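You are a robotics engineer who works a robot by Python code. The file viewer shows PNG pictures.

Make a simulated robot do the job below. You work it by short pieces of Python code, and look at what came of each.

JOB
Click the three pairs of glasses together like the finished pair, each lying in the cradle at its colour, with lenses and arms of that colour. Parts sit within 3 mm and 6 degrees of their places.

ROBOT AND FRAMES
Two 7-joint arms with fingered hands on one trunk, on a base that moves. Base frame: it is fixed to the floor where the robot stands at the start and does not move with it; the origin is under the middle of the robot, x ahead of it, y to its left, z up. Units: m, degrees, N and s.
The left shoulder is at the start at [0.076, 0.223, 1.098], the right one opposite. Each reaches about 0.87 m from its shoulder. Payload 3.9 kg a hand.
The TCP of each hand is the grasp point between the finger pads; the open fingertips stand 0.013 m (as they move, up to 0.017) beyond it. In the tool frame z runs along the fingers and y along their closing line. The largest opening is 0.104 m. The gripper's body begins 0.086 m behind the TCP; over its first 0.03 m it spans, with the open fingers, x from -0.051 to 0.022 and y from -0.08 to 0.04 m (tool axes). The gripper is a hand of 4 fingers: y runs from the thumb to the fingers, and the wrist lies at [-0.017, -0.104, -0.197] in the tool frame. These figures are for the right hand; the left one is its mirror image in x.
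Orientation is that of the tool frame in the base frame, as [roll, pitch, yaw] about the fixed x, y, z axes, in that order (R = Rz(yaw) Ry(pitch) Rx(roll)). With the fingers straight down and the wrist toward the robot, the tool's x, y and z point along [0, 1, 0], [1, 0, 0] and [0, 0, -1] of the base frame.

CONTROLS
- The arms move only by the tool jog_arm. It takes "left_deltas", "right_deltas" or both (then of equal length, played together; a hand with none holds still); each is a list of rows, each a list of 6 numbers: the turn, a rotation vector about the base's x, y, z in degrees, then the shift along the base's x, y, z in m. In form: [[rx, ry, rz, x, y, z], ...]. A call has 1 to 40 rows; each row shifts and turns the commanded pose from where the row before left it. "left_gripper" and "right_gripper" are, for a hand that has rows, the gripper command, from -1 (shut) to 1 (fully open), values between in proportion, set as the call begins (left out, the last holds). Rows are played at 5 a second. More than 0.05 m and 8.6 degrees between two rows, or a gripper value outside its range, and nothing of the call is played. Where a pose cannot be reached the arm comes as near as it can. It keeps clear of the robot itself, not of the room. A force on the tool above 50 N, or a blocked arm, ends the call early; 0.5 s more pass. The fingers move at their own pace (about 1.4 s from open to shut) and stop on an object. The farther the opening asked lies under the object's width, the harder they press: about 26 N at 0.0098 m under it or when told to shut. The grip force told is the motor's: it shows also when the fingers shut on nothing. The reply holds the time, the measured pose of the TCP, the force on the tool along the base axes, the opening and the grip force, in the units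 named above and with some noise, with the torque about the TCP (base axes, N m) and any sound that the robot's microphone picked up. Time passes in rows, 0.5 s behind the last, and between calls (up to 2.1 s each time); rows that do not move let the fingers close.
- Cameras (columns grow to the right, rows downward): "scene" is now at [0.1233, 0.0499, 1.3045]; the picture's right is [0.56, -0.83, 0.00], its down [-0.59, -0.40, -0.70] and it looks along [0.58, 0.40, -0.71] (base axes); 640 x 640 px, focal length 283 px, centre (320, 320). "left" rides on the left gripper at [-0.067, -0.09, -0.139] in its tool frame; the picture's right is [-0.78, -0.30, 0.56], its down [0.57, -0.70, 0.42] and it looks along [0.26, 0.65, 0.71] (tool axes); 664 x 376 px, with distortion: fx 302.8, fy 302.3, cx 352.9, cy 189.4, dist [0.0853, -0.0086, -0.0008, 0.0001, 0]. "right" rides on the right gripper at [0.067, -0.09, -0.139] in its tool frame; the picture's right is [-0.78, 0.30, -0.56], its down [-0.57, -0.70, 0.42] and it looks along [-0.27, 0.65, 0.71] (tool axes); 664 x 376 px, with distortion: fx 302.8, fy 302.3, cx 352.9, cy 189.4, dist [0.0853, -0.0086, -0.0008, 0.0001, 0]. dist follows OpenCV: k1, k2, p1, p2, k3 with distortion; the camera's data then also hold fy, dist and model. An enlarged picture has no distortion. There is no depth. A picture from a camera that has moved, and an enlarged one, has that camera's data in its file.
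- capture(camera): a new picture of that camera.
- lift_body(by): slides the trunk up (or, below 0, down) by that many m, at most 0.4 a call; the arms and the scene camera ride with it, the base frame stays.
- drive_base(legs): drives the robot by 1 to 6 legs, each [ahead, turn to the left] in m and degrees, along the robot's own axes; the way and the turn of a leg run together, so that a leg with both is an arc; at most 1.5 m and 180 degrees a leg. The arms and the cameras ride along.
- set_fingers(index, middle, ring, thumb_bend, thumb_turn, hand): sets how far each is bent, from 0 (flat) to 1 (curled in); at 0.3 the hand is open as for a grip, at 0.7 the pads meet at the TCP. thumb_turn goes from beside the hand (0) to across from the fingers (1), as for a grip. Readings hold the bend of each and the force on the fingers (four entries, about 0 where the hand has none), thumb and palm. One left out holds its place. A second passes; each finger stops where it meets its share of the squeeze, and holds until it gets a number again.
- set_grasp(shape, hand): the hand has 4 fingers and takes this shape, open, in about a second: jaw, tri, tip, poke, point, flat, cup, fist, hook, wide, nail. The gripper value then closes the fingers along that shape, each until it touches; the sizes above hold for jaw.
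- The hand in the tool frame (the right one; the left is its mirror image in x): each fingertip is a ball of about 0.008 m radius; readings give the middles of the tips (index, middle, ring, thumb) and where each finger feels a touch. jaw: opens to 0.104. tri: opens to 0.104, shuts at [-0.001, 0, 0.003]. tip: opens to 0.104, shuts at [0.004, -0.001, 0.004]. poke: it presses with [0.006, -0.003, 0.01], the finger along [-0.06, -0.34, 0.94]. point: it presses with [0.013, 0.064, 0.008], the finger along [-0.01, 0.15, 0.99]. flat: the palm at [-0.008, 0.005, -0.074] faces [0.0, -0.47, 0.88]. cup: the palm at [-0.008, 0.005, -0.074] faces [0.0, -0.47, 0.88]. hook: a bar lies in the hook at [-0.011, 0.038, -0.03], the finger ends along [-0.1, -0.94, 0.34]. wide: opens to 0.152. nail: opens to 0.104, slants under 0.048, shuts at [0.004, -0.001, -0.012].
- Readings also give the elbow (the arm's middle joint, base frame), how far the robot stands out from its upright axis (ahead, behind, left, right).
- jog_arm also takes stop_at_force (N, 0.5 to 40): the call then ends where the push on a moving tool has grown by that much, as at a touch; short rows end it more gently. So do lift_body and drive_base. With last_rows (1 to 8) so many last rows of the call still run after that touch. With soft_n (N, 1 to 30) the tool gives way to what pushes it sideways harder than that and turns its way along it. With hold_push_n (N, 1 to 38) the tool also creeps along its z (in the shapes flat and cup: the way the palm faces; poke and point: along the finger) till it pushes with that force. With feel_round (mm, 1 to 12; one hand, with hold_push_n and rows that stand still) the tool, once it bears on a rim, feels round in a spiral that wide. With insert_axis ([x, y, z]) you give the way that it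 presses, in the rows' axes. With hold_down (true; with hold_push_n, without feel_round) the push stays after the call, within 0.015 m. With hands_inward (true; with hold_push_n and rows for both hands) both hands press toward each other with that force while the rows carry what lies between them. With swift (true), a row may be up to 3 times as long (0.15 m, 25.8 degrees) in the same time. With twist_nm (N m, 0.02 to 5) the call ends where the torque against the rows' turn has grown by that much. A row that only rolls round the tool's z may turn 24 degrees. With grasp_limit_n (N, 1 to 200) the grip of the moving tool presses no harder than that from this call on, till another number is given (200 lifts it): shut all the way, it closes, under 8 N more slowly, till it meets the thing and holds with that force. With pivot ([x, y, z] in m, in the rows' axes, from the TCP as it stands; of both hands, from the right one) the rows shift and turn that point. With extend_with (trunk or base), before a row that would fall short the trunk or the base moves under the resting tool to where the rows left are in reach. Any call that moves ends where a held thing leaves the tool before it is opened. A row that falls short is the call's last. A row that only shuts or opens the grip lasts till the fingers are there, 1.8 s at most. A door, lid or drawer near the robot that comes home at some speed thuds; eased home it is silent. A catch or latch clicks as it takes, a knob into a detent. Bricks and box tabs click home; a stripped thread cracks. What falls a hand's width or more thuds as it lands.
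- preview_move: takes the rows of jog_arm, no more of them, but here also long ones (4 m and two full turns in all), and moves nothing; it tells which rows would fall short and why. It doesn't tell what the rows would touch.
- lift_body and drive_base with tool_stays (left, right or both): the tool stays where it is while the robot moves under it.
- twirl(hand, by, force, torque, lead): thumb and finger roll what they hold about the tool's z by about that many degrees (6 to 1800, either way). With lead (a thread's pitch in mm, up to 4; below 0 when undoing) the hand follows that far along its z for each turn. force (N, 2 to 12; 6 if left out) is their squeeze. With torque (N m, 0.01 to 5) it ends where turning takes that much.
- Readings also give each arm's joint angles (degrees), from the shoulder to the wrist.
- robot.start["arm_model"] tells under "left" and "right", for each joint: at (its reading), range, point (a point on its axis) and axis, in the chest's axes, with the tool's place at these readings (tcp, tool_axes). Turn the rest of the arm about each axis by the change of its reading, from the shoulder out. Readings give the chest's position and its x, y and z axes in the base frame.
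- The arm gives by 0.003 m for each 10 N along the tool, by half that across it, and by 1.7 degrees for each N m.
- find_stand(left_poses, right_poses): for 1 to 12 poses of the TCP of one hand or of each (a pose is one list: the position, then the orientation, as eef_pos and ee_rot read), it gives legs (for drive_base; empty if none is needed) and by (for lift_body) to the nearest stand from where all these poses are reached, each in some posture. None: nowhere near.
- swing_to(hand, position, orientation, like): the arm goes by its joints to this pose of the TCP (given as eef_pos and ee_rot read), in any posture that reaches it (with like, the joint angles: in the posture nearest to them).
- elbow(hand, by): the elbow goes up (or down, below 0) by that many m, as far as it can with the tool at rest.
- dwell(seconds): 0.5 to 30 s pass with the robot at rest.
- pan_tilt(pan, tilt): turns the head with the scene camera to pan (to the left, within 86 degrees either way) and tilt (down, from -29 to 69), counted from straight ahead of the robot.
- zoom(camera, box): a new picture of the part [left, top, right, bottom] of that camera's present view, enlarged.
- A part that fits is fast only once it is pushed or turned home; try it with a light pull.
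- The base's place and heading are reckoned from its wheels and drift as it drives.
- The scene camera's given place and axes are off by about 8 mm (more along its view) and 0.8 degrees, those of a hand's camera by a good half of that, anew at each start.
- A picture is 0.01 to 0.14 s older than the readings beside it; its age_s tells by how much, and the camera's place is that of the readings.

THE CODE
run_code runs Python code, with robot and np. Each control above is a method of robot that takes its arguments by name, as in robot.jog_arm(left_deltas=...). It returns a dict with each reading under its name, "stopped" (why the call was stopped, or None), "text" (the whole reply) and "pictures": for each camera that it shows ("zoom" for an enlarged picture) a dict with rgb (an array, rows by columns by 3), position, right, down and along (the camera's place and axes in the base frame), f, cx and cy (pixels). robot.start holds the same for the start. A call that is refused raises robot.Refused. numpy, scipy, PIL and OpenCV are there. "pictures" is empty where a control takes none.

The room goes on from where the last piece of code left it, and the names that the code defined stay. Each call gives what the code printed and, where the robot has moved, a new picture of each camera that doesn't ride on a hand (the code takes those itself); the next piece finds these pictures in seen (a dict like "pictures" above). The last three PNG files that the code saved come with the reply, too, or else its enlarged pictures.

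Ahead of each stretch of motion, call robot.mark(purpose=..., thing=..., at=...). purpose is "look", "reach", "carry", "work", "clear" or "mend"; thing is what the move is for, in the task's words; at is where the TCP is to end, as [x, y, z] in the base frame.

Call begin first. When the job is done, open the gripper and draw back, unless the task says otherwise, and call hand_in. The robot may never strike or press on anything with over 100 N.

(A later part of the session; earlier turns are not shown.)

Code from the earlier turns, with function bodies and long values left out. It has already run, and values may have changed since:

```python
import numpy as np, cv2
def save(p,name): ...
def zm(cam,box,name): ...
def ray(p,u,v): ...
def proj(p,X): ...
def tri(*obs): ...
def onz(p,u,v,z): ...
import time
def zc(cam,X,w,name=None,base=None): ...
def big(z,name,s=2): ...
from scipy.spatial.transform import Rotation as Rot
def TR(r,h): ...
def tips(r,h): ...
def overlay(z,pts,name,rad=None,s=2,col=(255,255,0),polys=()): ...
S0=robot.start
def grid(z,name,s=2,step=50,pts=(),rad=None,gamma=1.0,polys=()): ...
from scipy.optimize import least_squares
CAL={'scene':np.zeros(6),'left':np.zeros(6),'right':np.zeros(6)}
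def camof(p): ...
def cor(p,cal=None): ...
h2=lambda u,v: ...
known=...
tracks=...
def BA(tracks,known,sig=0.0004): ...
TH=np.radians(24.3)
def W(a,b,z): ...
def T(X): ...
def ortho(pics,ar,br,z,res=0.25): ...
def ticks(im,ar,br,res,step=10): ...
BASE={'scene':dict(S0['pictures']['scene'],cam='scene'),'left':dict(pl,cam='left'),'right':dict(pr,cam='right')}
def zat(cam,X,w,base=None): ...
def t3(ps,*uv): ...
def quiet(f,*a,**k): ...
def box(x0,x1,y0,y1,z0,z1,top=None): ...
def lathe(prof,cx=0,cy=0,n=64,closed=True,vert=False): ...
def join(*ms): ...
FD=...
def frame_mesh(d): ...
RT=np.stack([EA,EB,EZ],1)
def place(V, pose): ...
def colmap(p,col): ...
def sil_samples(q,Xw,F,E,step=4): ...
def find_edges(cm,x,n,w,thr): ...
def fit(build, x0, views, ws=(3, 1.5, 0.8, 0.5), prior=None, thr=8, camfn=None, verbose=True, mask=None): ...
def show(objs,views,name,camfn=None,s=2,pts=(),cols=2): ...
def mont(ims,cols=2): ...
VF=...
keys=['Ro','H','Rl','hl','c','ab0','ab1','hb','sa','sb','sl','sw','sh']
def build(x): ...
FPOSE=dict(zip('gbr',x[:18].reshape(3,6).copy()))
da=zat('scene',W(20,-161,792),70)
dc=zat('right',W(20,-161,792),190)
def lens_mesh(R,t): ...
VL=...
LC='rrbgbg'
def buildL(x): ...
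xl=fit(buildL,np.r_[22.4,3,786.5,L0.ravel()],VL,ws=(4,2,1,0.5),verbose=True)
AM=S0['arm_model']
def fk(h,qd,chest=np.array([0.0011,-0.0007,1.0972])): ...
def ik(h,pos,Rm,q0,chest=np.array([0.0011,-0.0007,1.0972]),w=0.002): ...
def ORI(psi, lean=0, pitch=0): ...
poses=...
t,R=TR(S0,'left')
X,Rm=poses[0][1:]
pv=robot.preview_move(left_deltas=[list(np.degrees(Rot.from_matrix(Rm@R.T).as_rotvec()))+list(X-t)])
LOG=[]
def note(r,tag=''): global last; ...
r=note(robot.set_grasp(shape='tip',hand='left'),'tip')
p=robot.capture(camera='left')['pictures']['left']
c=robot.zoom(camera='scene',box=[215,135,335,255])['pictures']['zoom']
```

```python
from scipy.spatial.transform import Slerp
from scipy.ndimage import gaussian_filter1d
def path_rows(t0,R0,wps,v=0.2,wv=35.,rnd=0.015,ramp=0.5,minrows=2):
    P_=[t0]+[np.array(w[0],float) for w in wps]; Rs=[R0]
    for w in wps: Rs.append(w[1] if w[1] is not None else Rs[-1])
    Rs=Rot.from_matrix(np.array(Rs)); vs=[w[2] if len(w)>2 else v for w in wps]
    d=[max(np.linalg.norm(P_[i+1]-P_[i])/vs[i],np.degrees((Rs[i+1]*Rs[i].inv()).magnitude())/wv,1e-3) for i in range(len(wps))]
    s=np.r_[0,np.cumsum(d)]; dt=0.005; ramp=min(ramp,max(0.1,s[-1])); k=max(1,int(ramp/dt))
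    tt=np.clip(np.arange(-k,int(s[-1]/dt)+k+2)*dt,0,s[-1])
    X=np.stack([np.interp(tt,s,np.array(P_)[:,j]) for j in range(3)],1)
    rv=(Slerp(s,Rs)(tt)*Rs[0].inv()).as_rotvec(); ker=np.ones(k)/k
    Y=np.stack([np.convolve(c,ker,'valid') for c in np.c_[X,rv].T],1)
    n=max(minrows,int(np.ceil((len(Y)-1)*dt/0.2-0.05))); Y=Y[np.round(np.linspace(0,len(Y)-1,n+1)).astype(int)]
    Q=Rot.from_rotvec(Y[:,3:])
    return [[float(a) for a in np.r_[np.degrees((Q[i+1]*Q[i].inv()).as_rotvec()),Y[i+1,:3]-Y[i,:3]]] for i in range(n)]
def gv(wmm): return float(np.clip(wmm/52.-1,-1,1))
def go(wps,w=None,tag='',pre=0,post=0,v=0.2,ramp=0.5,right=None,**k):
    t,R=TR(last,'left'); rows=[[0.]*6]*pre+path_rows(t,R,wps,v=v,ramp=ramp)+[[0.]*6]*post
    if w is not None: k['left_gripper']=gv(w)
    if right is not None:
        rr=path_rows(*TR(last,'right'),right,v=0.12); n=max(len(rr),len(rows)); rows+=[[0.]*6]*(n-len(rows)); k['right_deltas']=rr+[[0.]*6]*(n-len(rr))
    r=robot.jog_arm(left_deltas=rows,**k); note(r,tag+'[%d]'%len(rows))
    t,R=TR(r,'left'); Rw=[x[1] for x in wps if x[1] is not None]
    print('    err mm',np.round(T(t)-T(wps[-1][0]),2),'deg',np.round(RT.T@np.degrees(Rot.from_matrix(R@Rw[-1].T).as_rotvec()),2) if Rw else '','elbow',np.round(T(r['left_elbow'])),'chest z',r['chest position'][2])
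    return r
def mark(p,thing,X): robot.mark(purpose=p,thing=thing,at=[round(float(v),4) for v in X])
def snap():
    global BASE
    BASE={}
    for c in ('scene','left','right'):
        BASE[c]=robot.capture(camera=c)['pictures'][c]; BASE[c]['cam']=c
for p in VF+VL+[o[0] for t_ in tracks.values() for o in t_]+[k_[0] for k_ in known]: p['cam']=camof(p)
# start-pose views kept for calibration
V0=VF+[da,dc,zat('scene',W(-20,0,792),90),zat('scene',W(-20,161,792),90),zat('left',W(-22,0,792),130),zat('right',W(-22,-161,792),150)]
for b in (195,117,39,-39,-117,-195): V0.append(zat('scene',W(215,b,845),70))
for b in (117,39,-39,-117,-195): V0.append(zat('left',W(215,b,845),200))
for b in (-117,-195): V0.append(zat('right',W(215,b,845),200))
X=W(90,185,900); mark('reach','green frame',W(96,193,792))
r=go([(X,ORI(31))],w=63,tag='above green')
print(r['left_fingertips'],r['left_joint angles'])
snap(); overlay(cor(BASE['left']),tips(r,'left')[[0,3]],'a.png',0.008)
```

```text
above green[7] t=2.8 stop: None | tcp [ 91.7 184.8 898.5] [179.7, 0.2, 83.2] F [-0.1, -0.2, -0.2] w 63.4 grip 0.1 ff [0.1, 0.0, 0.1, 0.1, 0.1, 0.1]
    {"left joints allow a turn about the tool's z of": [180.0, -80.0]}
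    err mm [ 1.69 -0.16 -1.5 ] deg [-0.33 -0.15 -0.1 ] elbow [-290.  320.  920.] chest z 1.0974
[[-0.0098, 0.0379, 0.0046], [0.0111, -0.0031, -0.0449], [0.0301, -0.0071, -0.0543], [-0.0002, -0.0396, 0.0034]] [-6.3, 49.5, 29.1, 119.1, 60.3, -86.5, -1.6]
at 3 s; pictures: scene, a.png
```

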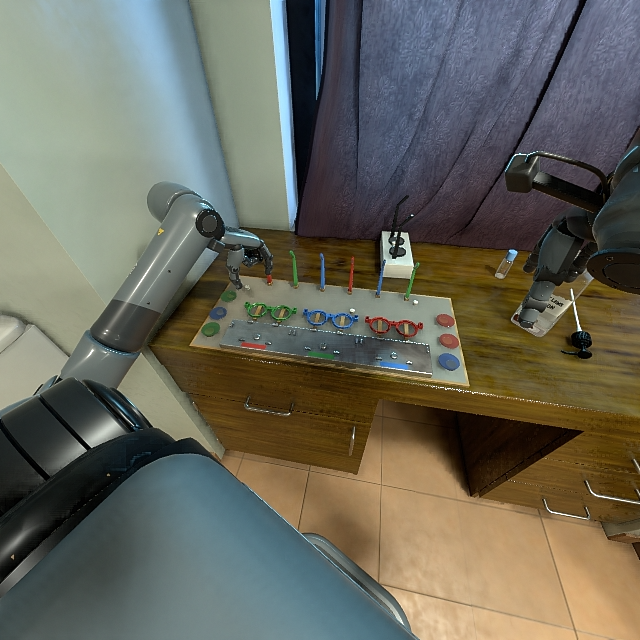

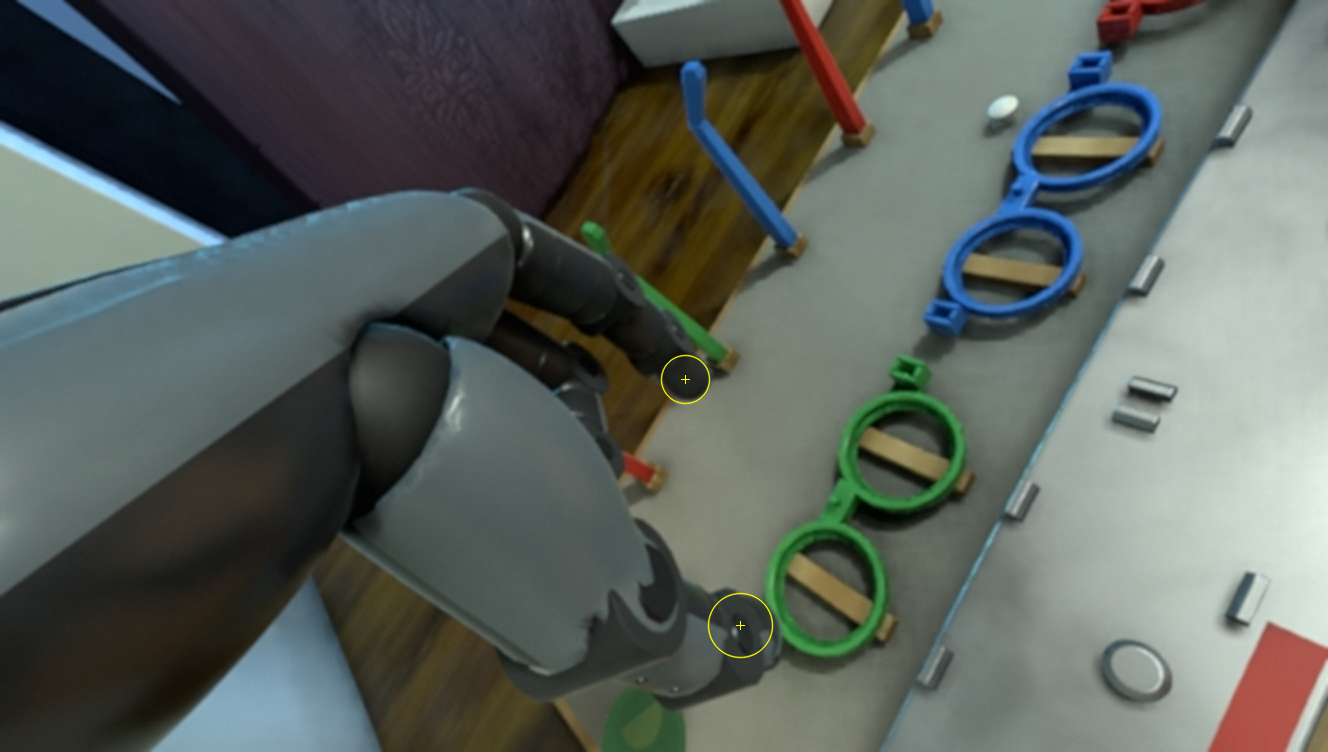

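```python
def arm_mesh(d,tenon=False):
    wa,wb,ka,kb,zk,off,z2,z3=[d[k] for k in ('wa','wb','ka','kb','zk','off','z2','z3')]
    m1=box(-wa,wa,-wb,wb,0,7); m2=box(-wa,wa,-wb,wb,7,zk,top=(-ka,ka,-kb,kb))
    m3=box(-ka,ka,-kb,kb,zk,z2,top=(-off-ka*0.95,-off+ka*0.95,-kb,kb)); m4=box(-off-ka*0.95,-off+ka*0.95,-kb,kb,z2,z3,top=(-off-ka*0.88,-off+ka*0.88,-kb*0.8,kb*0.8))
    ms=[m1,m2,m3,m4]
    if tenon: ms.append(box(-d['ta'],d['ta'],-d['tb'],d['tb'],-d['tl'],0))
    return join(*ms)
AD=dict(wa=5.9,wb=4.1,ka=3.7,kb=2.45,zk=93.7,off=23.0,z2=120.5,z3=125.5,ta=4.0,tb=2.0,tl=8.0)
AKEY=['wa','wb','ka','kb','zk','off','z2','z3']; AC='rgbrbg'
def label_mesh(l,w): return join(box(-w/2,w/2,-l/2,l/2,0,0.1))
def tag(vs,pid):
    for p in vs: p['pid']=pid
    return vs
tag(V0,0); tag(VL,0)
V1=tag([zat('left',W(96,161,788),200),zat('left',W(96,0,788),200),zat('left',W(-10,161,792),170),zat('left',W(215,39,845),260),zat('left',W(215,-39,830),260),zat('left',W(135,290,788),120)],1)
ft1=[zat('left',tips(last,'left')[0],90),zat('scene',TR(last,'left')[0],60)]; st1=dict(last)
class PV:
    def __init__(s): s.x=[];s.i={};s.sig=[]
    def add(s,n,v,sig=None):
        v=np.atleast_1d(np.array(v,float)); s.i[n]=slice(len(s.x),len(s.x)+len(v)); s.x+=list(v); s.sig+=list(np.broadcast_to(np.inf if sig is None else sig,v.shape))
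G=dict(cal={c:np.r_[CAL[c][:3]*1000,np.degrees(CAL[c][3:])] for c in CAL},fr={c:FPOSE[c][[0,1,5]] for c in 'gbr'},zf=784.4,lab=np.array([-23.8,0,791.9,0.1,160,59.3,11.7]),
       arm=[np.array([222.5,b,0,0,0]) for b in (195,117,39,-39.5,-118,-197)],za=784.5,lens=xl[3:].reshape(-1,2).copy(),ld=xl[:3].copy(),pp={})
def glob(views,kn,ws=(2,1,0.5),frames='gbr',lenses=range(6),arms=range(6)):
    pv=PV()
    for c in CAL: pv.add('c'+c,G['cal'][c])
    pids=sorted({(p['cam'],p['pid']) for p in views})
    for k in pids: pv.add(k,G['pp'].get(k,np.zeros(6)))
    for c in frames: pv.add('f'+c,G['fr'][c])
    pv.add('zf',G['zf']); pv.add('fd',[FD[k] for k in keys]); pv.add('lab',G['lab']); pv.add('ad',[AD[k] for k in AKEY]); pv.add('za',G['za'])
    for i in arms: pv.add('a%d'%i,G['arm'][i])
    pv.add('lens',G['lens'].ravel()); pv.add('ld',G['ld']); I=pv.i; x0=np.array(pv.x); mc={}
    def cached(k,v,f):
        key=(k,tuple(v))
        if key not in mc: mc[key]=f()
        return mc[key]
    def build(x):
        V,F,E=cached('f',x[I['fd']],lambda:frame_mesh(dict(FD,**dict(zip(keys,x[I['fd']]))))); o=[]
        for c in frames: f=x[I['f'+c]]; o.append((place(V,[f[0],f[1],x[I['zf']][0],0,0,f[2]]),F,E,c))
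        l=x[I['lab']]; V,F,E=label_mesh(l[5],l[6])
        for c,s in zip('rgb',(1,0,-1)): o.append((place(V+[0,s*l[4],0],[l[0],l[1],l[2],0,0,l[3]]),F,E,c))
        V,F,E=cached('a',x[I['ad']],lambda:arm_mesh(dict(AD,**dict(zip(AKEY,x[I['ad']])))))
        for i in arms: f=x[I['a%d'%i]]; o.append((place(V,[f[0],f[1],x[I['za']][0],f[2],f[3],f[4]]),F,E,AC[i]))
        ld=x[I['ld']]; V,F,E=cached('l',ld,lambda:lens_mesh(ld[0],ld[1])); L=x[I['lens']].reshape(-1,2)
        for i in lenses: o.append((place(V,[L[i,0],L[i,1],ld[2],0,0,0]),F,E,LC[i]))
        return o
    def camfn(x,p):
        c=x[I['c'+p['cam']]].copy()
        if (p['cam'],p.get('pid')) in I: c=c+x[I[(p['cam'],p['pid'])]]
        return cached(id(p),c,lambda:cor(p,{p['cam']:np.r_[c[:3]/1000,np.radians(c[3:])]}))
    s0=0.3
    def prior(x):
        o=[]
        for c,(st,sr) in zip(('scene','left','right'),[(6,0.6),(5,0.45),(6,0.45)]): v=x[I['c'+c]]; o+=list(s0*v[:3]/st)+list(s0*v[3:]/sr)
        for k in pids: v=x[I[k]]; o+=list(s0*v[:3]/0.25)+list(s0*v[3:]/0.05)
        for p,u,v,X in kn:
            q=camfn(x,p); o+=list(s0*(proj(q,X)[0]-[u,v])/q['f']*((X-q['position'])@q['along'])*1000/0.4)
        o+=list(0.01*(x-x0)); return o
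    x=fit(build,x0,views,ws=ws,prior=prior,camfn=camfn,verbose=False)
    for c in CAL: G['cal'][c]=x[I['c'+c]]; CAL[c]=np.r_[G['cal'][c][:3]/1000,np.radians(G['cal'][c][3:])]; print(c,np.round(G['cal'][c],2))
    for k in pids: G['pp'][k]=x[I[k]]; print(k,np.round(x[I[k]],2))
    for c in frames: G['fr'][c]=x[I['f'+c]]; print(c,np.round(G['fr'][c],2))
    G['zf']=x[I['zf']][0];G['za']=x[I['za']][0];G['lab']=x[I['lab']];G['lens']=x[I['lens']].reshape(-1,2);G['ld']=x[I['ld']]
    FD.update(zip(keys,map(float,x[I['fd']])));AD.update(zip(AKEY,map(float,x[I['ad']])))
    for i in arms: G['arm'][i]=x[I['a%d'%i]]; print('arm',i,AC[i],np.round(G['arm'][i],2))
    print('zf %.2f za %.2f'%(G['zf'],G['za']),'lab',np.round(G['lab'],2),'ld',np.round(G['ld'],2),np.round(G['lens'],1).tolist()); print({k:round(FD[k],2) for k in keys},{k:round(AD[k],2) for k in AKEY})
    print('known',[np.round((proj(camfn(x,p),X)[0]-[u,v])/p['f']*((X-p['position'])@p['along'])*1000,2).tolist() for p,u,v,X in kn])
    return build(x),(lambda p:camfn(x,p))
ob=[(place(frame_mesh(FD)[0],FPOSE[c]),*frame_mesh(FD)[1:],c) for c in 'gb']+[(place(arm_mesh(AD)[0],[f[0],f[1],G['za'],0,0,0]),*arm_mesh(AD)[1:],c) for f,c in zip(G['arm'],AC)]
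show(ob,V1[:2]+V1[3:5],'a.png',s=1.2)
grid(cor(ft1[0]),'b.png',pts=tips(last,'left')[[0]],rad=0.008,gamma=0.6); grid(cor(ft1[1]),'c.png',pts=tips(last,'left')[[0,3]],rad=0.008,gamma=0.6)
```

```text
at 3 s; pictures: a.png, b.png, c.png
```

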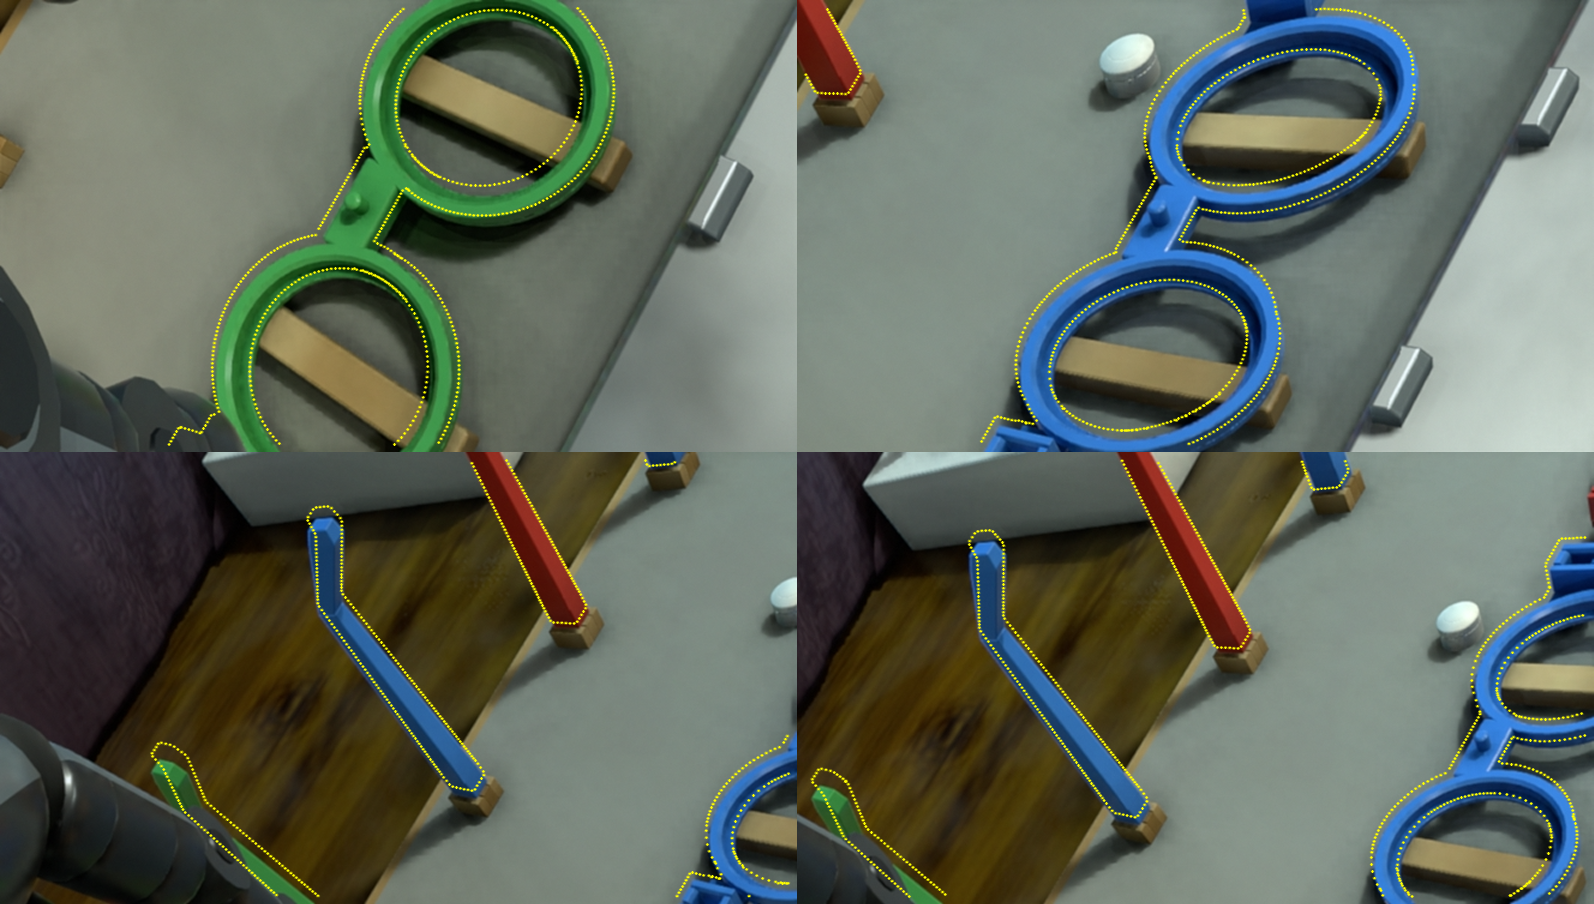

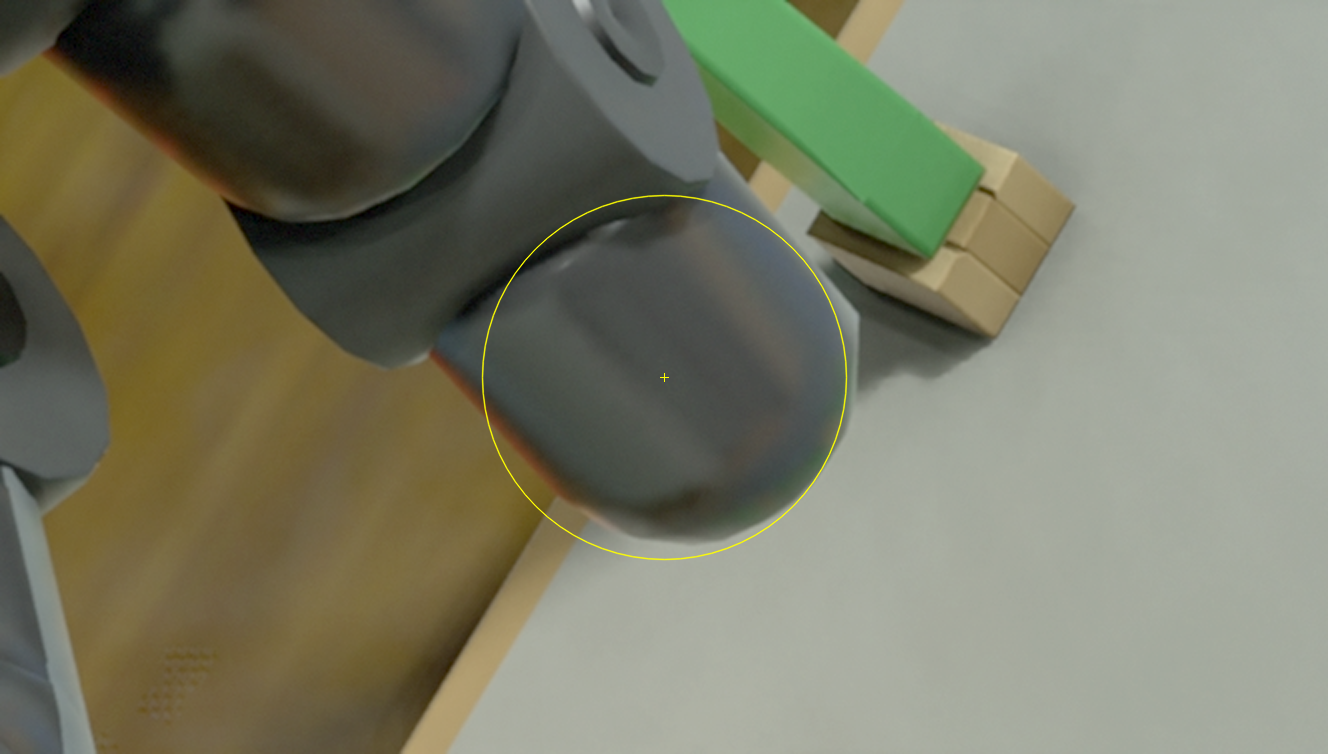

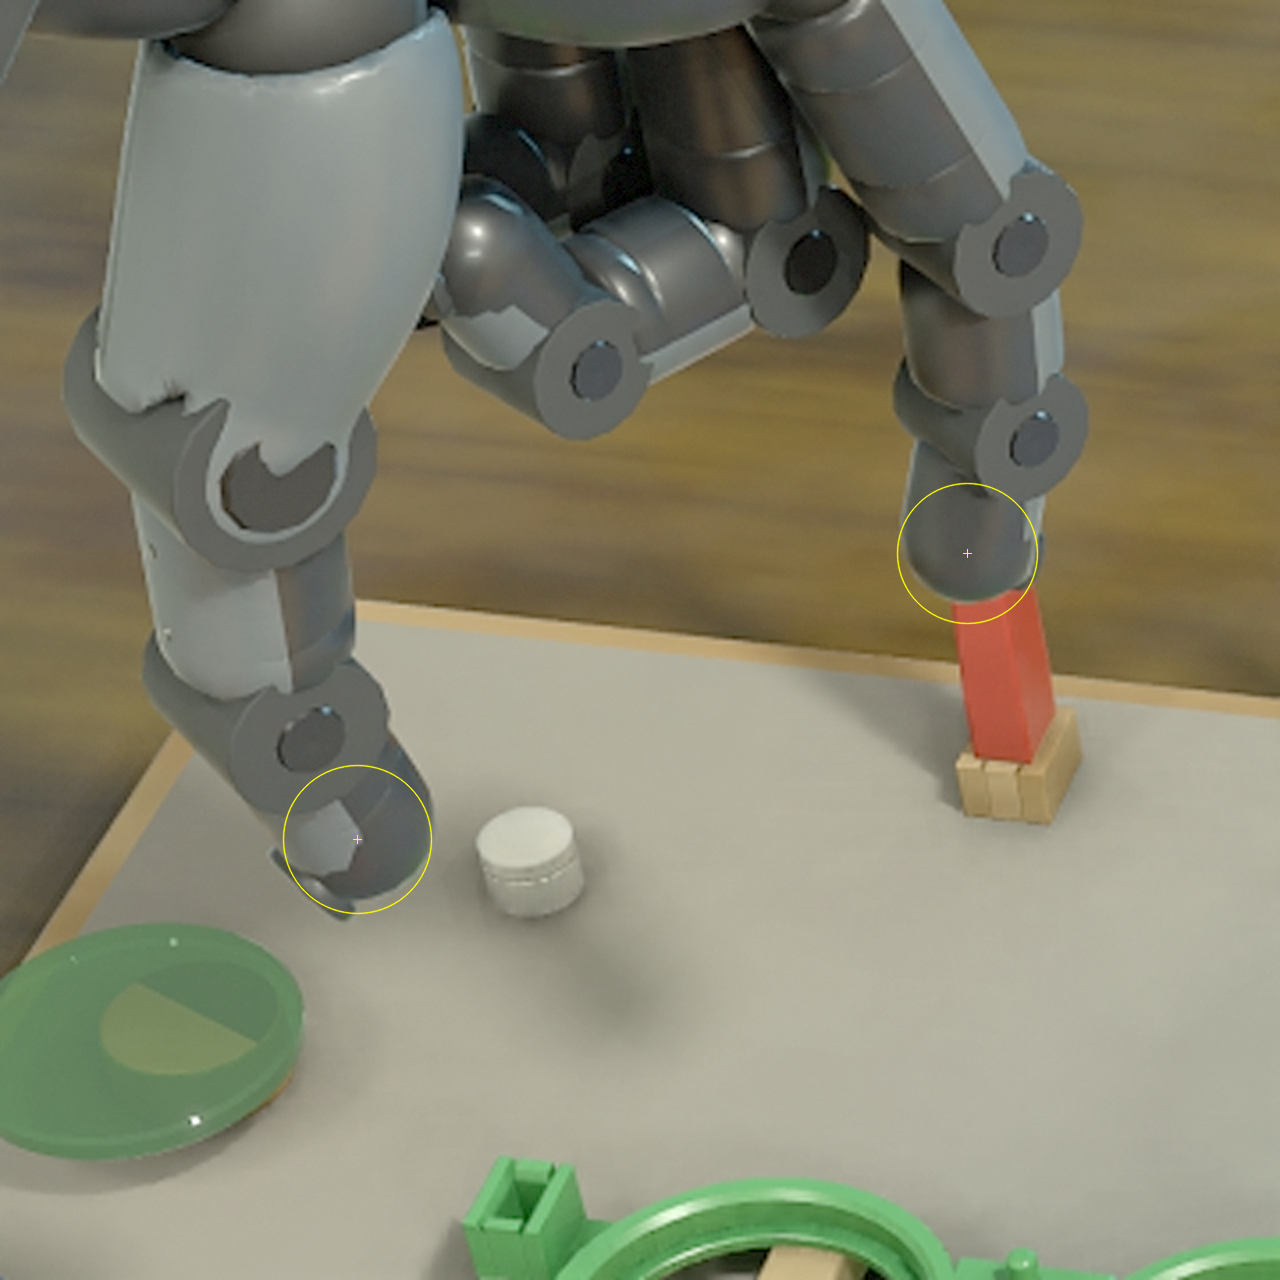

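```python
t1=tips(st1,'left'); tag(ft1,1)
for k_ in known: k_[0]['pid']=0
known+= [(ft1[0],*h2(684,374),t1[0]),(ft1[1],*h2(969,538),t1[0]),(ft1[1],*h2(361,827),t1[3])]
V1.append(ft1[1]); VALL=V0+VL+V1
t0=time.time(); ob,cf=glob(VALL,known,ws=(3.5,2,1,0.5)); print(time.time()-t0)
show(ob,V1[:2]+V1[3:5],'a.png',s=1.2,camfn=cf)
```

```text
scene [-0.36  3.64 -1.02 -0.46 -0.58 -0.05]
left [ 3.1   1.9   6.25 -0.33  0.31 -0.09]
right [-4.41 -7.52 10.61  0.   -0.5  -0.1 ]
('left', 0) [ 0.05  0.33 -0.08  0.05  0.09  0.02]
('left', 1) [-0.04 -0.33  0.1  -0.06 -0.08 -0.02]
('right', 0) [-0.01 -0.01  0.02  0.   -0.01 -0.  ]
('scene', 0) [-0.02 -0.03 -0.04 -0.    0.   -0.  ]
('scene', 1) [ 0.02  0.03  0.03 -0.   -0.    0.  ]
g [ 98.88 162.48   0.2 ]
b [98.43  0.3   0.2 ]
r [  99.89 -160.4     0.2 ]
arm 0 r [224.57 200.85   0.13   0.02   2.53]
arm 1 g [224.59 121.01  -0.01   0.38   0.83]
arm 2 b [224.9   41.31   0.03   0.29   0.37]
arm 3 r [225.2  -38.35   0.04   0.36   0.67]
arm 4 b [ 225.48 -118.16   -0.02    0.38    0.06]
arm 5 g [ 225.86 -197.83    0.1     0.45   -0.37]
zf 779.77 za 780.22 lab [-23.13   0.65 787.64   0.19 161.45  59.76  11.91] ld [ 22.29   3.65 781.27] [[144.9, -291.0], [75.9, -291.3], [13.6, -283.0], [138.4, 294.5], [69.0, 294.2], [12.5, 288.0]]
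{'Ro': 26.41, 'H': 6.03, 'Rl': 20.36, 'hl': 1.04, 'c': 32.88, 'ab0': 6.08, 'ab1': 15.86, 'hb': 5.81, 'sa': 11.89, 'sb': 66.25, 'sl': 6.51, 'sw': 4.98, 'sh': 11.37} {'wa': 6.16, 'wb': 4.21, 'ka': 4.28, 'kb': 2.48, 'zk': 94.7, 'off': 24.4, 'z2': 122.3, 'z3': 126.4}
known [[0.36, -0.13], [0.52, 0.1], [-0.07, 0.06], [-0.22, -0.64], [-0.61, 0.47], [0.46, -0.58], [0.15, -0.01], [-0.33, -0.93], [-0.57, -0.74], [0.32, 0.35], [0.37, 0.68], [0.3, 0.35]]
81.88104248046875
at 3 s; pictures: a.png
```

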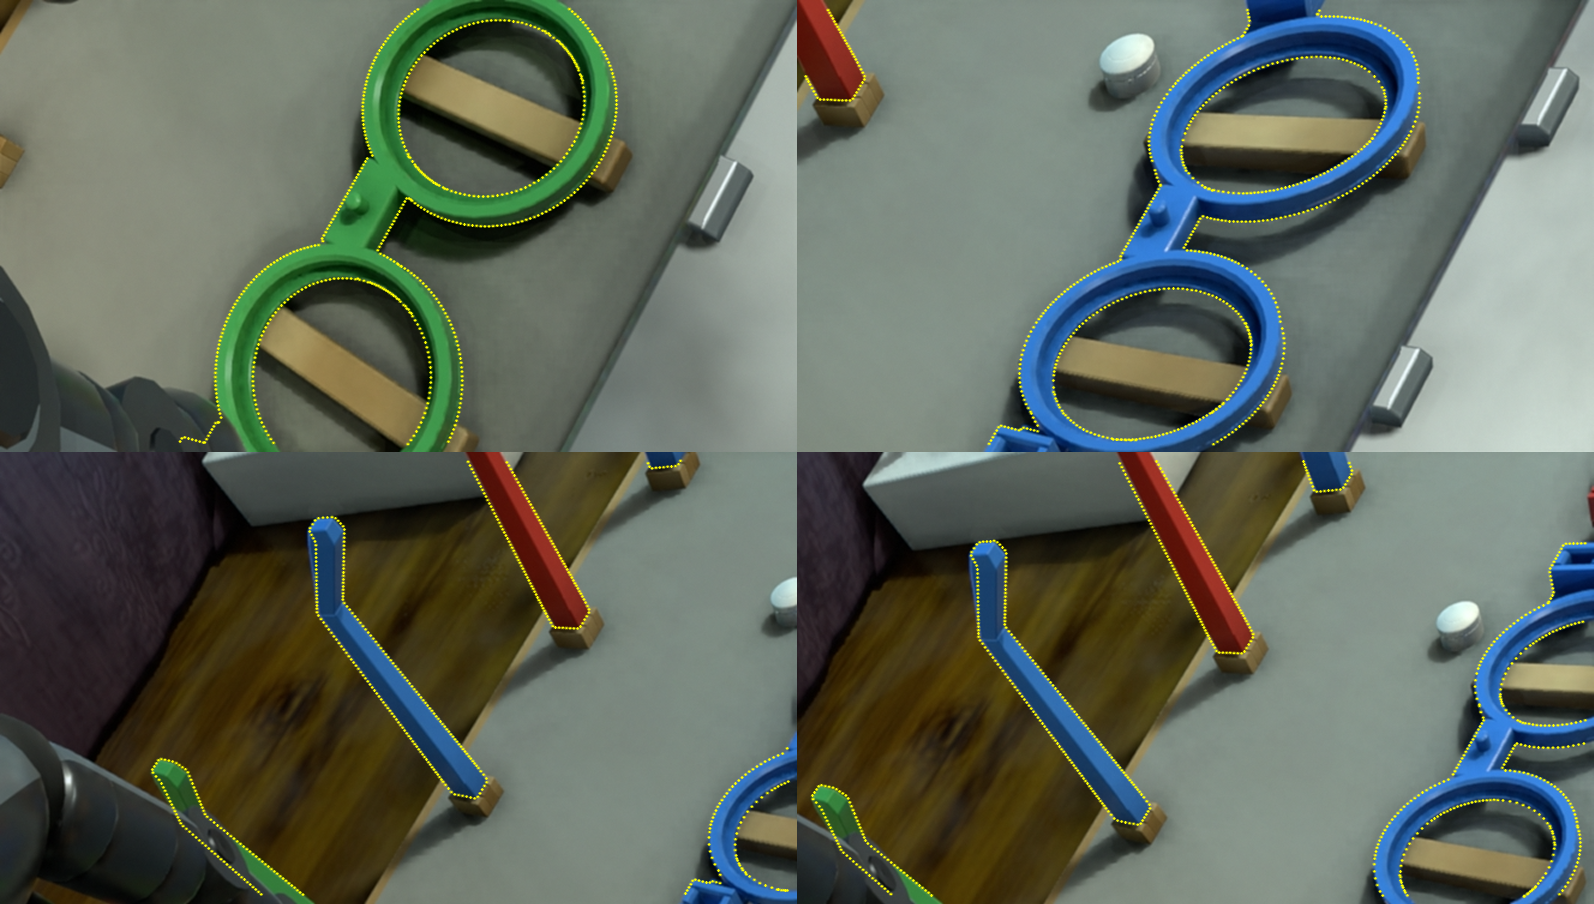

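```python
def fpt(pose,loc): # pose a,b,z,rx,ry,rz ; loc in mm
    return place(np.array([loc],float),pose)[0]
def F6(c): f=G['fr'][c]; return np.array([f[0],f[1],G['zf'],0,0,f[2]])
PINCH53=np.array([-0.0048,-0.001,0.0041])
Rg=ORI(31); Xg=fpt(F6('g'),[0,33,6.0])-Rg@PINCH53
mark('reach','green frame',Xg)
r=go([(Xg+[0,0,0.03],Rg),(Xg,Rg,0.08)],tag='at green',v=0.15)
print(r['left_fingertips']); snap()
V2=tag([zat('left',W(96,175,785),300),zat('left',W(96,110,785),300),zat('left',W(96,20,785),200),zat('scene',W(96,170,790),70)],2); st2=dict(last)
show(ob,V2,'a.png',s=1.2,pts=tips(r,'left')[[0,3]])
```

```text
at green[8] t=4.8 stop: None | tcp [102.8 198.9 790.4] [-179.8, -0.1, 83.3] F [0.2, -1.7, 0.2] w 63.4 grip 0.0 ff [0.0, 0.1, 0.0, 0.0, 0.0, 0.1]
    {"left joints allow a turn about the tool's z of": [180.0, -220.0]}
    err mm [ 0.67 -0.14  0.53] deg [0.19 0.12 0.  ] elbow [-313.  307.  896.] chest z 1.0974
[[-0.0098, 0.0379, 0.0046], [0.0111, -0.0031, -0.0449], [0.0301, -0.0071, -0.0543], [-0.0002, -0.0396, 0.0034]]
at 5 s; pictures: scene, a.png
```

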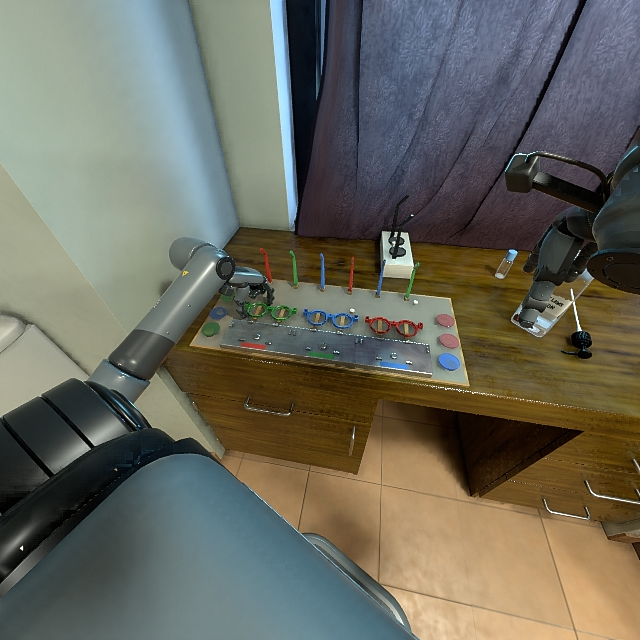

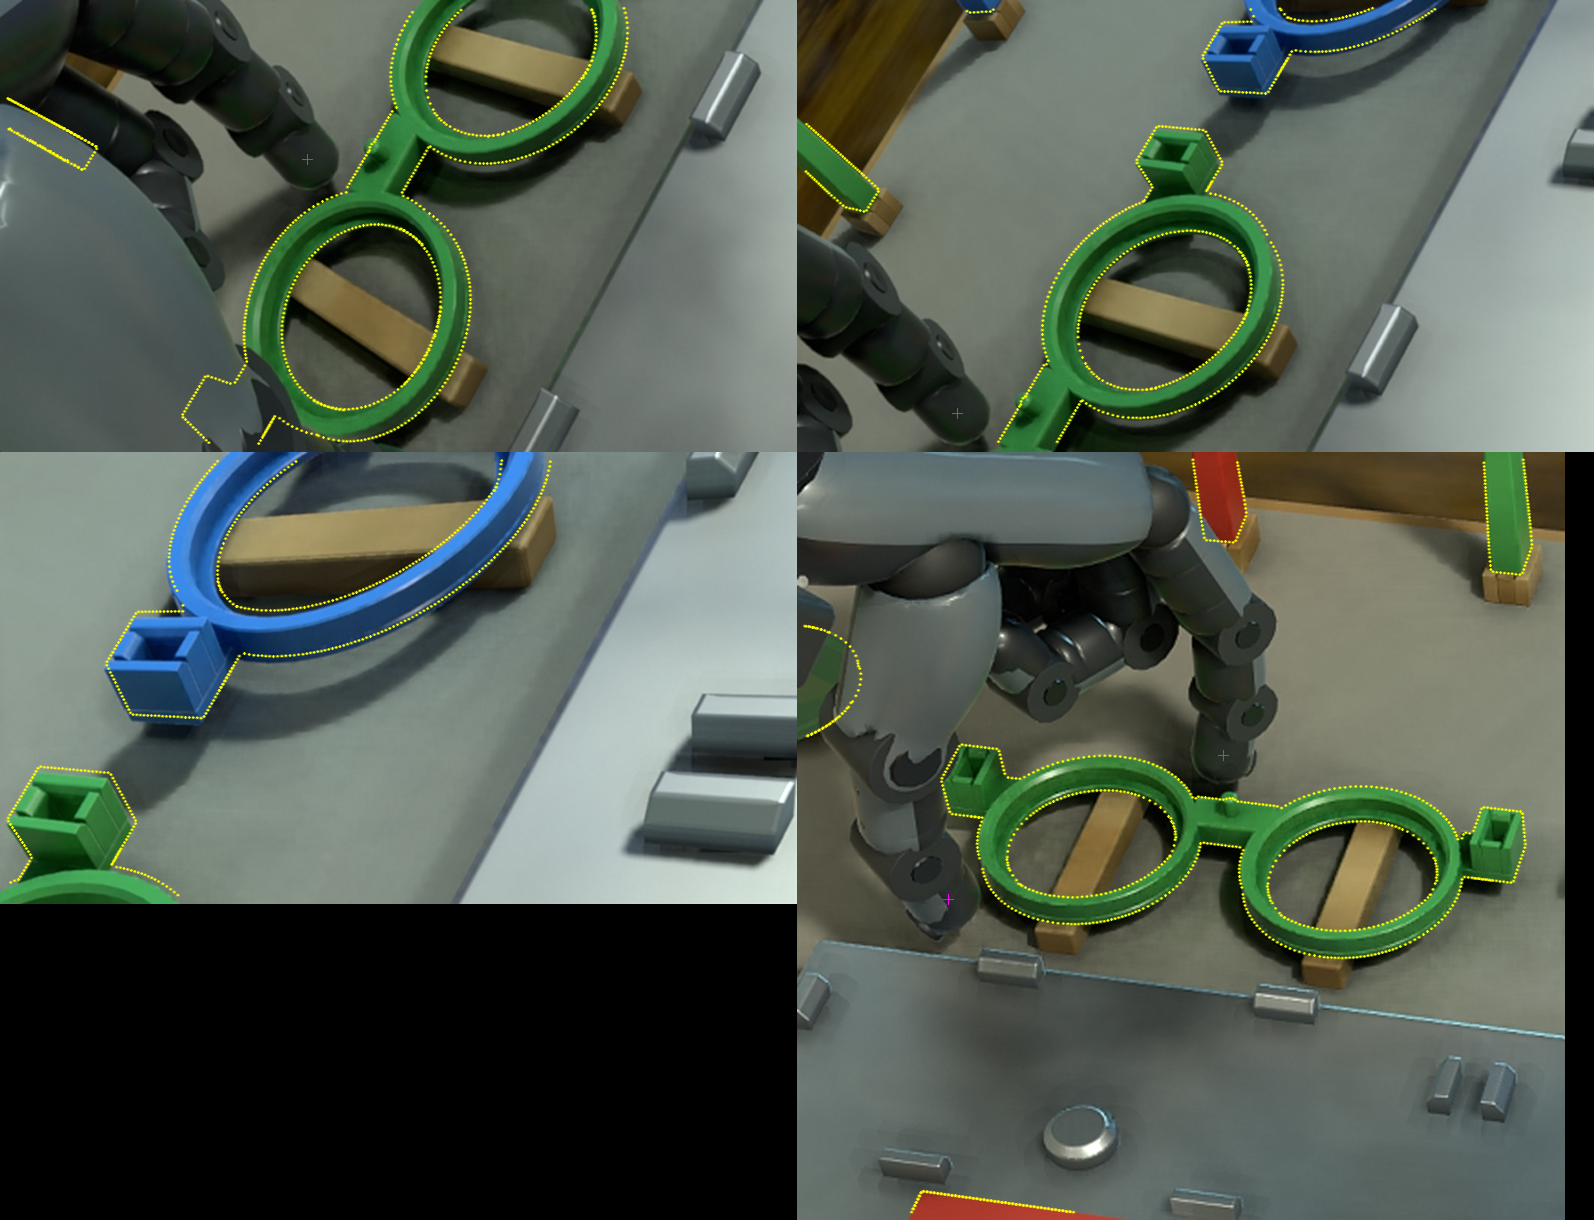

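```python
VALL=VALL+V2
ob,cf=glob(VALL,known,ws=(1.2,0.6,0.4))
def rel(pose,X): return Rot.from_euler('xyz',pose[3:],degrees=True).inv().apply(T(X)-pose[:3])
for i in (0,3): print(rel(F6('g'),tips(last,'left')[i])-[0,33,0])
```

```text
scene [-0.38  3.87 -1.26 -0.45 -0.57 -0.05]
left [ 3.03  2.05  6.34 -0.29  0.28 -0.08]
right [-4.49 -7.39 10.77  0.03 -0.46 -0.08]
('left', 0) [0.12 0.29 0.02 0.04 0.08 0.01]
('left', 1) [-0.05 -0.2   0.44 -0.08 -0.09 -0.03]
('left', 2) [-0.07 -0.08 -0.45  0.03  0.01  0.01]
('right', 0) [-0.01 -0.01  0.02  0.   -0.01 -0.  ]
('scene', 0) [ 0.   -0.   -0.04 -0.    0.   -0.01]
('scene', 1) [ 0.02  0.03  0.03 -0.   -0.    0.  ]
('scene', 2) [-0.02 -0.02  0.   -0.   -0.    0.  ]
g [ 99.51 162.71   0.19]
b [99.04  0.27  0.19]
r [ 100.5  -160.69    0.21]
arm 0 r [225.42 201.13   0.14  -0.04   2.52]
arm 1 g [225.44 121.17  -0.01   0.33   0.83]
arm 2 b [225.76  41.33   0.03   0.25   0.32]
arm 3 r [226.09 -38.46   0.03   0.29   0.68]
arm 4 b [ 226.35 -118.4    -0.03    0.34    0.1 ]
arm 5 g [ 226.68 -198.2     0.09    0.39   -0.39]
zf 779.00 za 779.54 lab [-22.73   0.63 786.9    0.18 161.7   59.85  11.93] ld [ 22.33   3.65 780.52] [[145.6, -291.5], [76.5, -291.8], [14.0, -283.4], [139.2, 295.0], [69.6, 294.7], [13.0, 288.4]]
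{'Ro': 26.44, 'H': 6.1, 'Rl': 20.39, 'hl': 1.06, 'c': 32.94, 'ab0': 6.11, 'ab1': 15.89, 'hb': 5.85, 'sa': 11.93, 'sb': 66.36, 'sl': 6.51, 'sw': 4.98, 'sh': 11.43} {'wa': 6.22, 'wb': 4.21, 'ka': 4.27, 'kb': 2.48, 'zk': 94.86, 'off': 24.39, 'z2': 122.41, 'z3': 126.62}
known [[0.48, -0.16], [0.63, 0.08], [-0.14, 0.01], [-0.28, -0.68], [-0.67, 0.43], [0.4, -0.59], [0.09, -0.02], [-0.38, -0.94], [-0.58, -0.81], [0.5, 0.13], [0.32, 0.64], [0.28, 0.3]]
[ 30.7214 -24.7841   6.6479]
[-30.6     23.5617   8.1352]
at 5 s; pictures: none, as the robot has not moved
```

```python
r=note(robot.jog_arm(left_deltas=[[0,0,0,0,0,-0.0014]]+[[0]*6]*3,left_gripper=-1,grasp_limit_n=10),'close'); print(r['text'][:900])
def fit_frame(c,pose0,views,ws=(2.5,1.2,0.6,0.4),free=(0,1,2,3,4,5),camfn=None,verbose=False):
    V,F,E=frame_mesh(FD); pose0=np.array(pose0,float); free=list(free)
    def full(x): p=pose0.copy(); p[free]=x; return p
    x=fit(lambda x:[(place(V,full(x)),F,E,c)],pose0[free],views,ws=ws,verbose=verbose,camfn=camfn); return full(x)
def fobj(c,pose): V,F,E=frame_mesh(FD); return (place(V,pose),F,E,c)
snap(); vs=[zat('left',W(96,175,785),300),zat('left',W(96,110,785),300),zat('scene',W(96,170,790),70)]
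pg=fit_frame('g',F6('g'),vs,verbose=True); print(pg)
for i in (0,3): print(rel(pg,tips(last,'left')[i])-[0,33,0])
show([fobj('g',pg)],vs,'a.png',s=1.2)
```

```text
close t=6.1 stop: None | tcp [100.6 198.2 787.8] [-179.8, -0.1, 83.3] F [1.9, 0.7, 3.5] w 46.5 grip 10.1 ff [6.3, 0.0, 0.0, 0.0, 5.9, 0.0]
    {'left_mean force': [-0.2, -0.27, 0.57], 'left_touch': [[-0.008, 0.0237, 0.0037], None, None, [-0.0008, -0.0296, 0.0071]], "left joints allow a turn about the tool's z of": [180.0, -220.0]}
time: 6.1
left_eef_pos: [0.4723, 0.5017, 0.7878]
left_ee_rot: [-179.8, -0.1, 83.3]
left_wrist_force: [1.9, 0.7, 3.5]
left_mean force: [-0.2, -0.27, 0.57]
left_ft_torque: [-0.02, 0.05, 0.03]
left_gripper_width: 0.0465
left_grip_force: 10.1
left_shape: tip
left_bend: [0.54, 0.94, 0.97, 0.5, 1.0]
left_finger forces: [6.3, 0.0, 0.0, 0.0, 5.9, 0.0]
left_fingertips: [[-0.0092, 0.0277, 0.0042], [0.0113, -0.0029, -0.0485], [0.0299, -0.0068, -0.0569], [0.001, -0.0328, 0.0029]]
left_touch: [[-0.008, 0.0237, 0.0037], -, -, [-0.0008, -0.0296, 0.0071]]
left_joint angles: [-10.3, 43.3, 21.8, 111.2, 53.7, -73.9, -9.6]
left_elbow: [0.0507, 0.4315, 0.8941]
right_eef_pos: [0.5048, -0.0176, 1.0672]
right_ee_rot: [-180.0, 0.0, 90.0]
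right_wrist_force: [-0.4, 0.3, 1.2]
right_mean force: [0.28, 0.23, 0.28]
right_ft_torque: [0.0, -0.01, -0.01]
right_gripper_width: 0.1036
right_grip_force: 0.1
right_shape: jaw

  view 0 left obj 0 n 158/372 med|r| 0.05 mean -0.00
  view 1 left obj 0 n 163/270 med|r| 0.04 mean 0.03
  view 2 scene obj 0 n 165/416 med|r| 0.07 mean -0.01
[ 97.3548 163.9433 781.8716  -4.9783   0.3646   0.851 ]
[ 22.3693 -21.4345   2.7721]
[-23.6442  18.8909   7.5256]
at 6 s; pictures: scene, a.png
```

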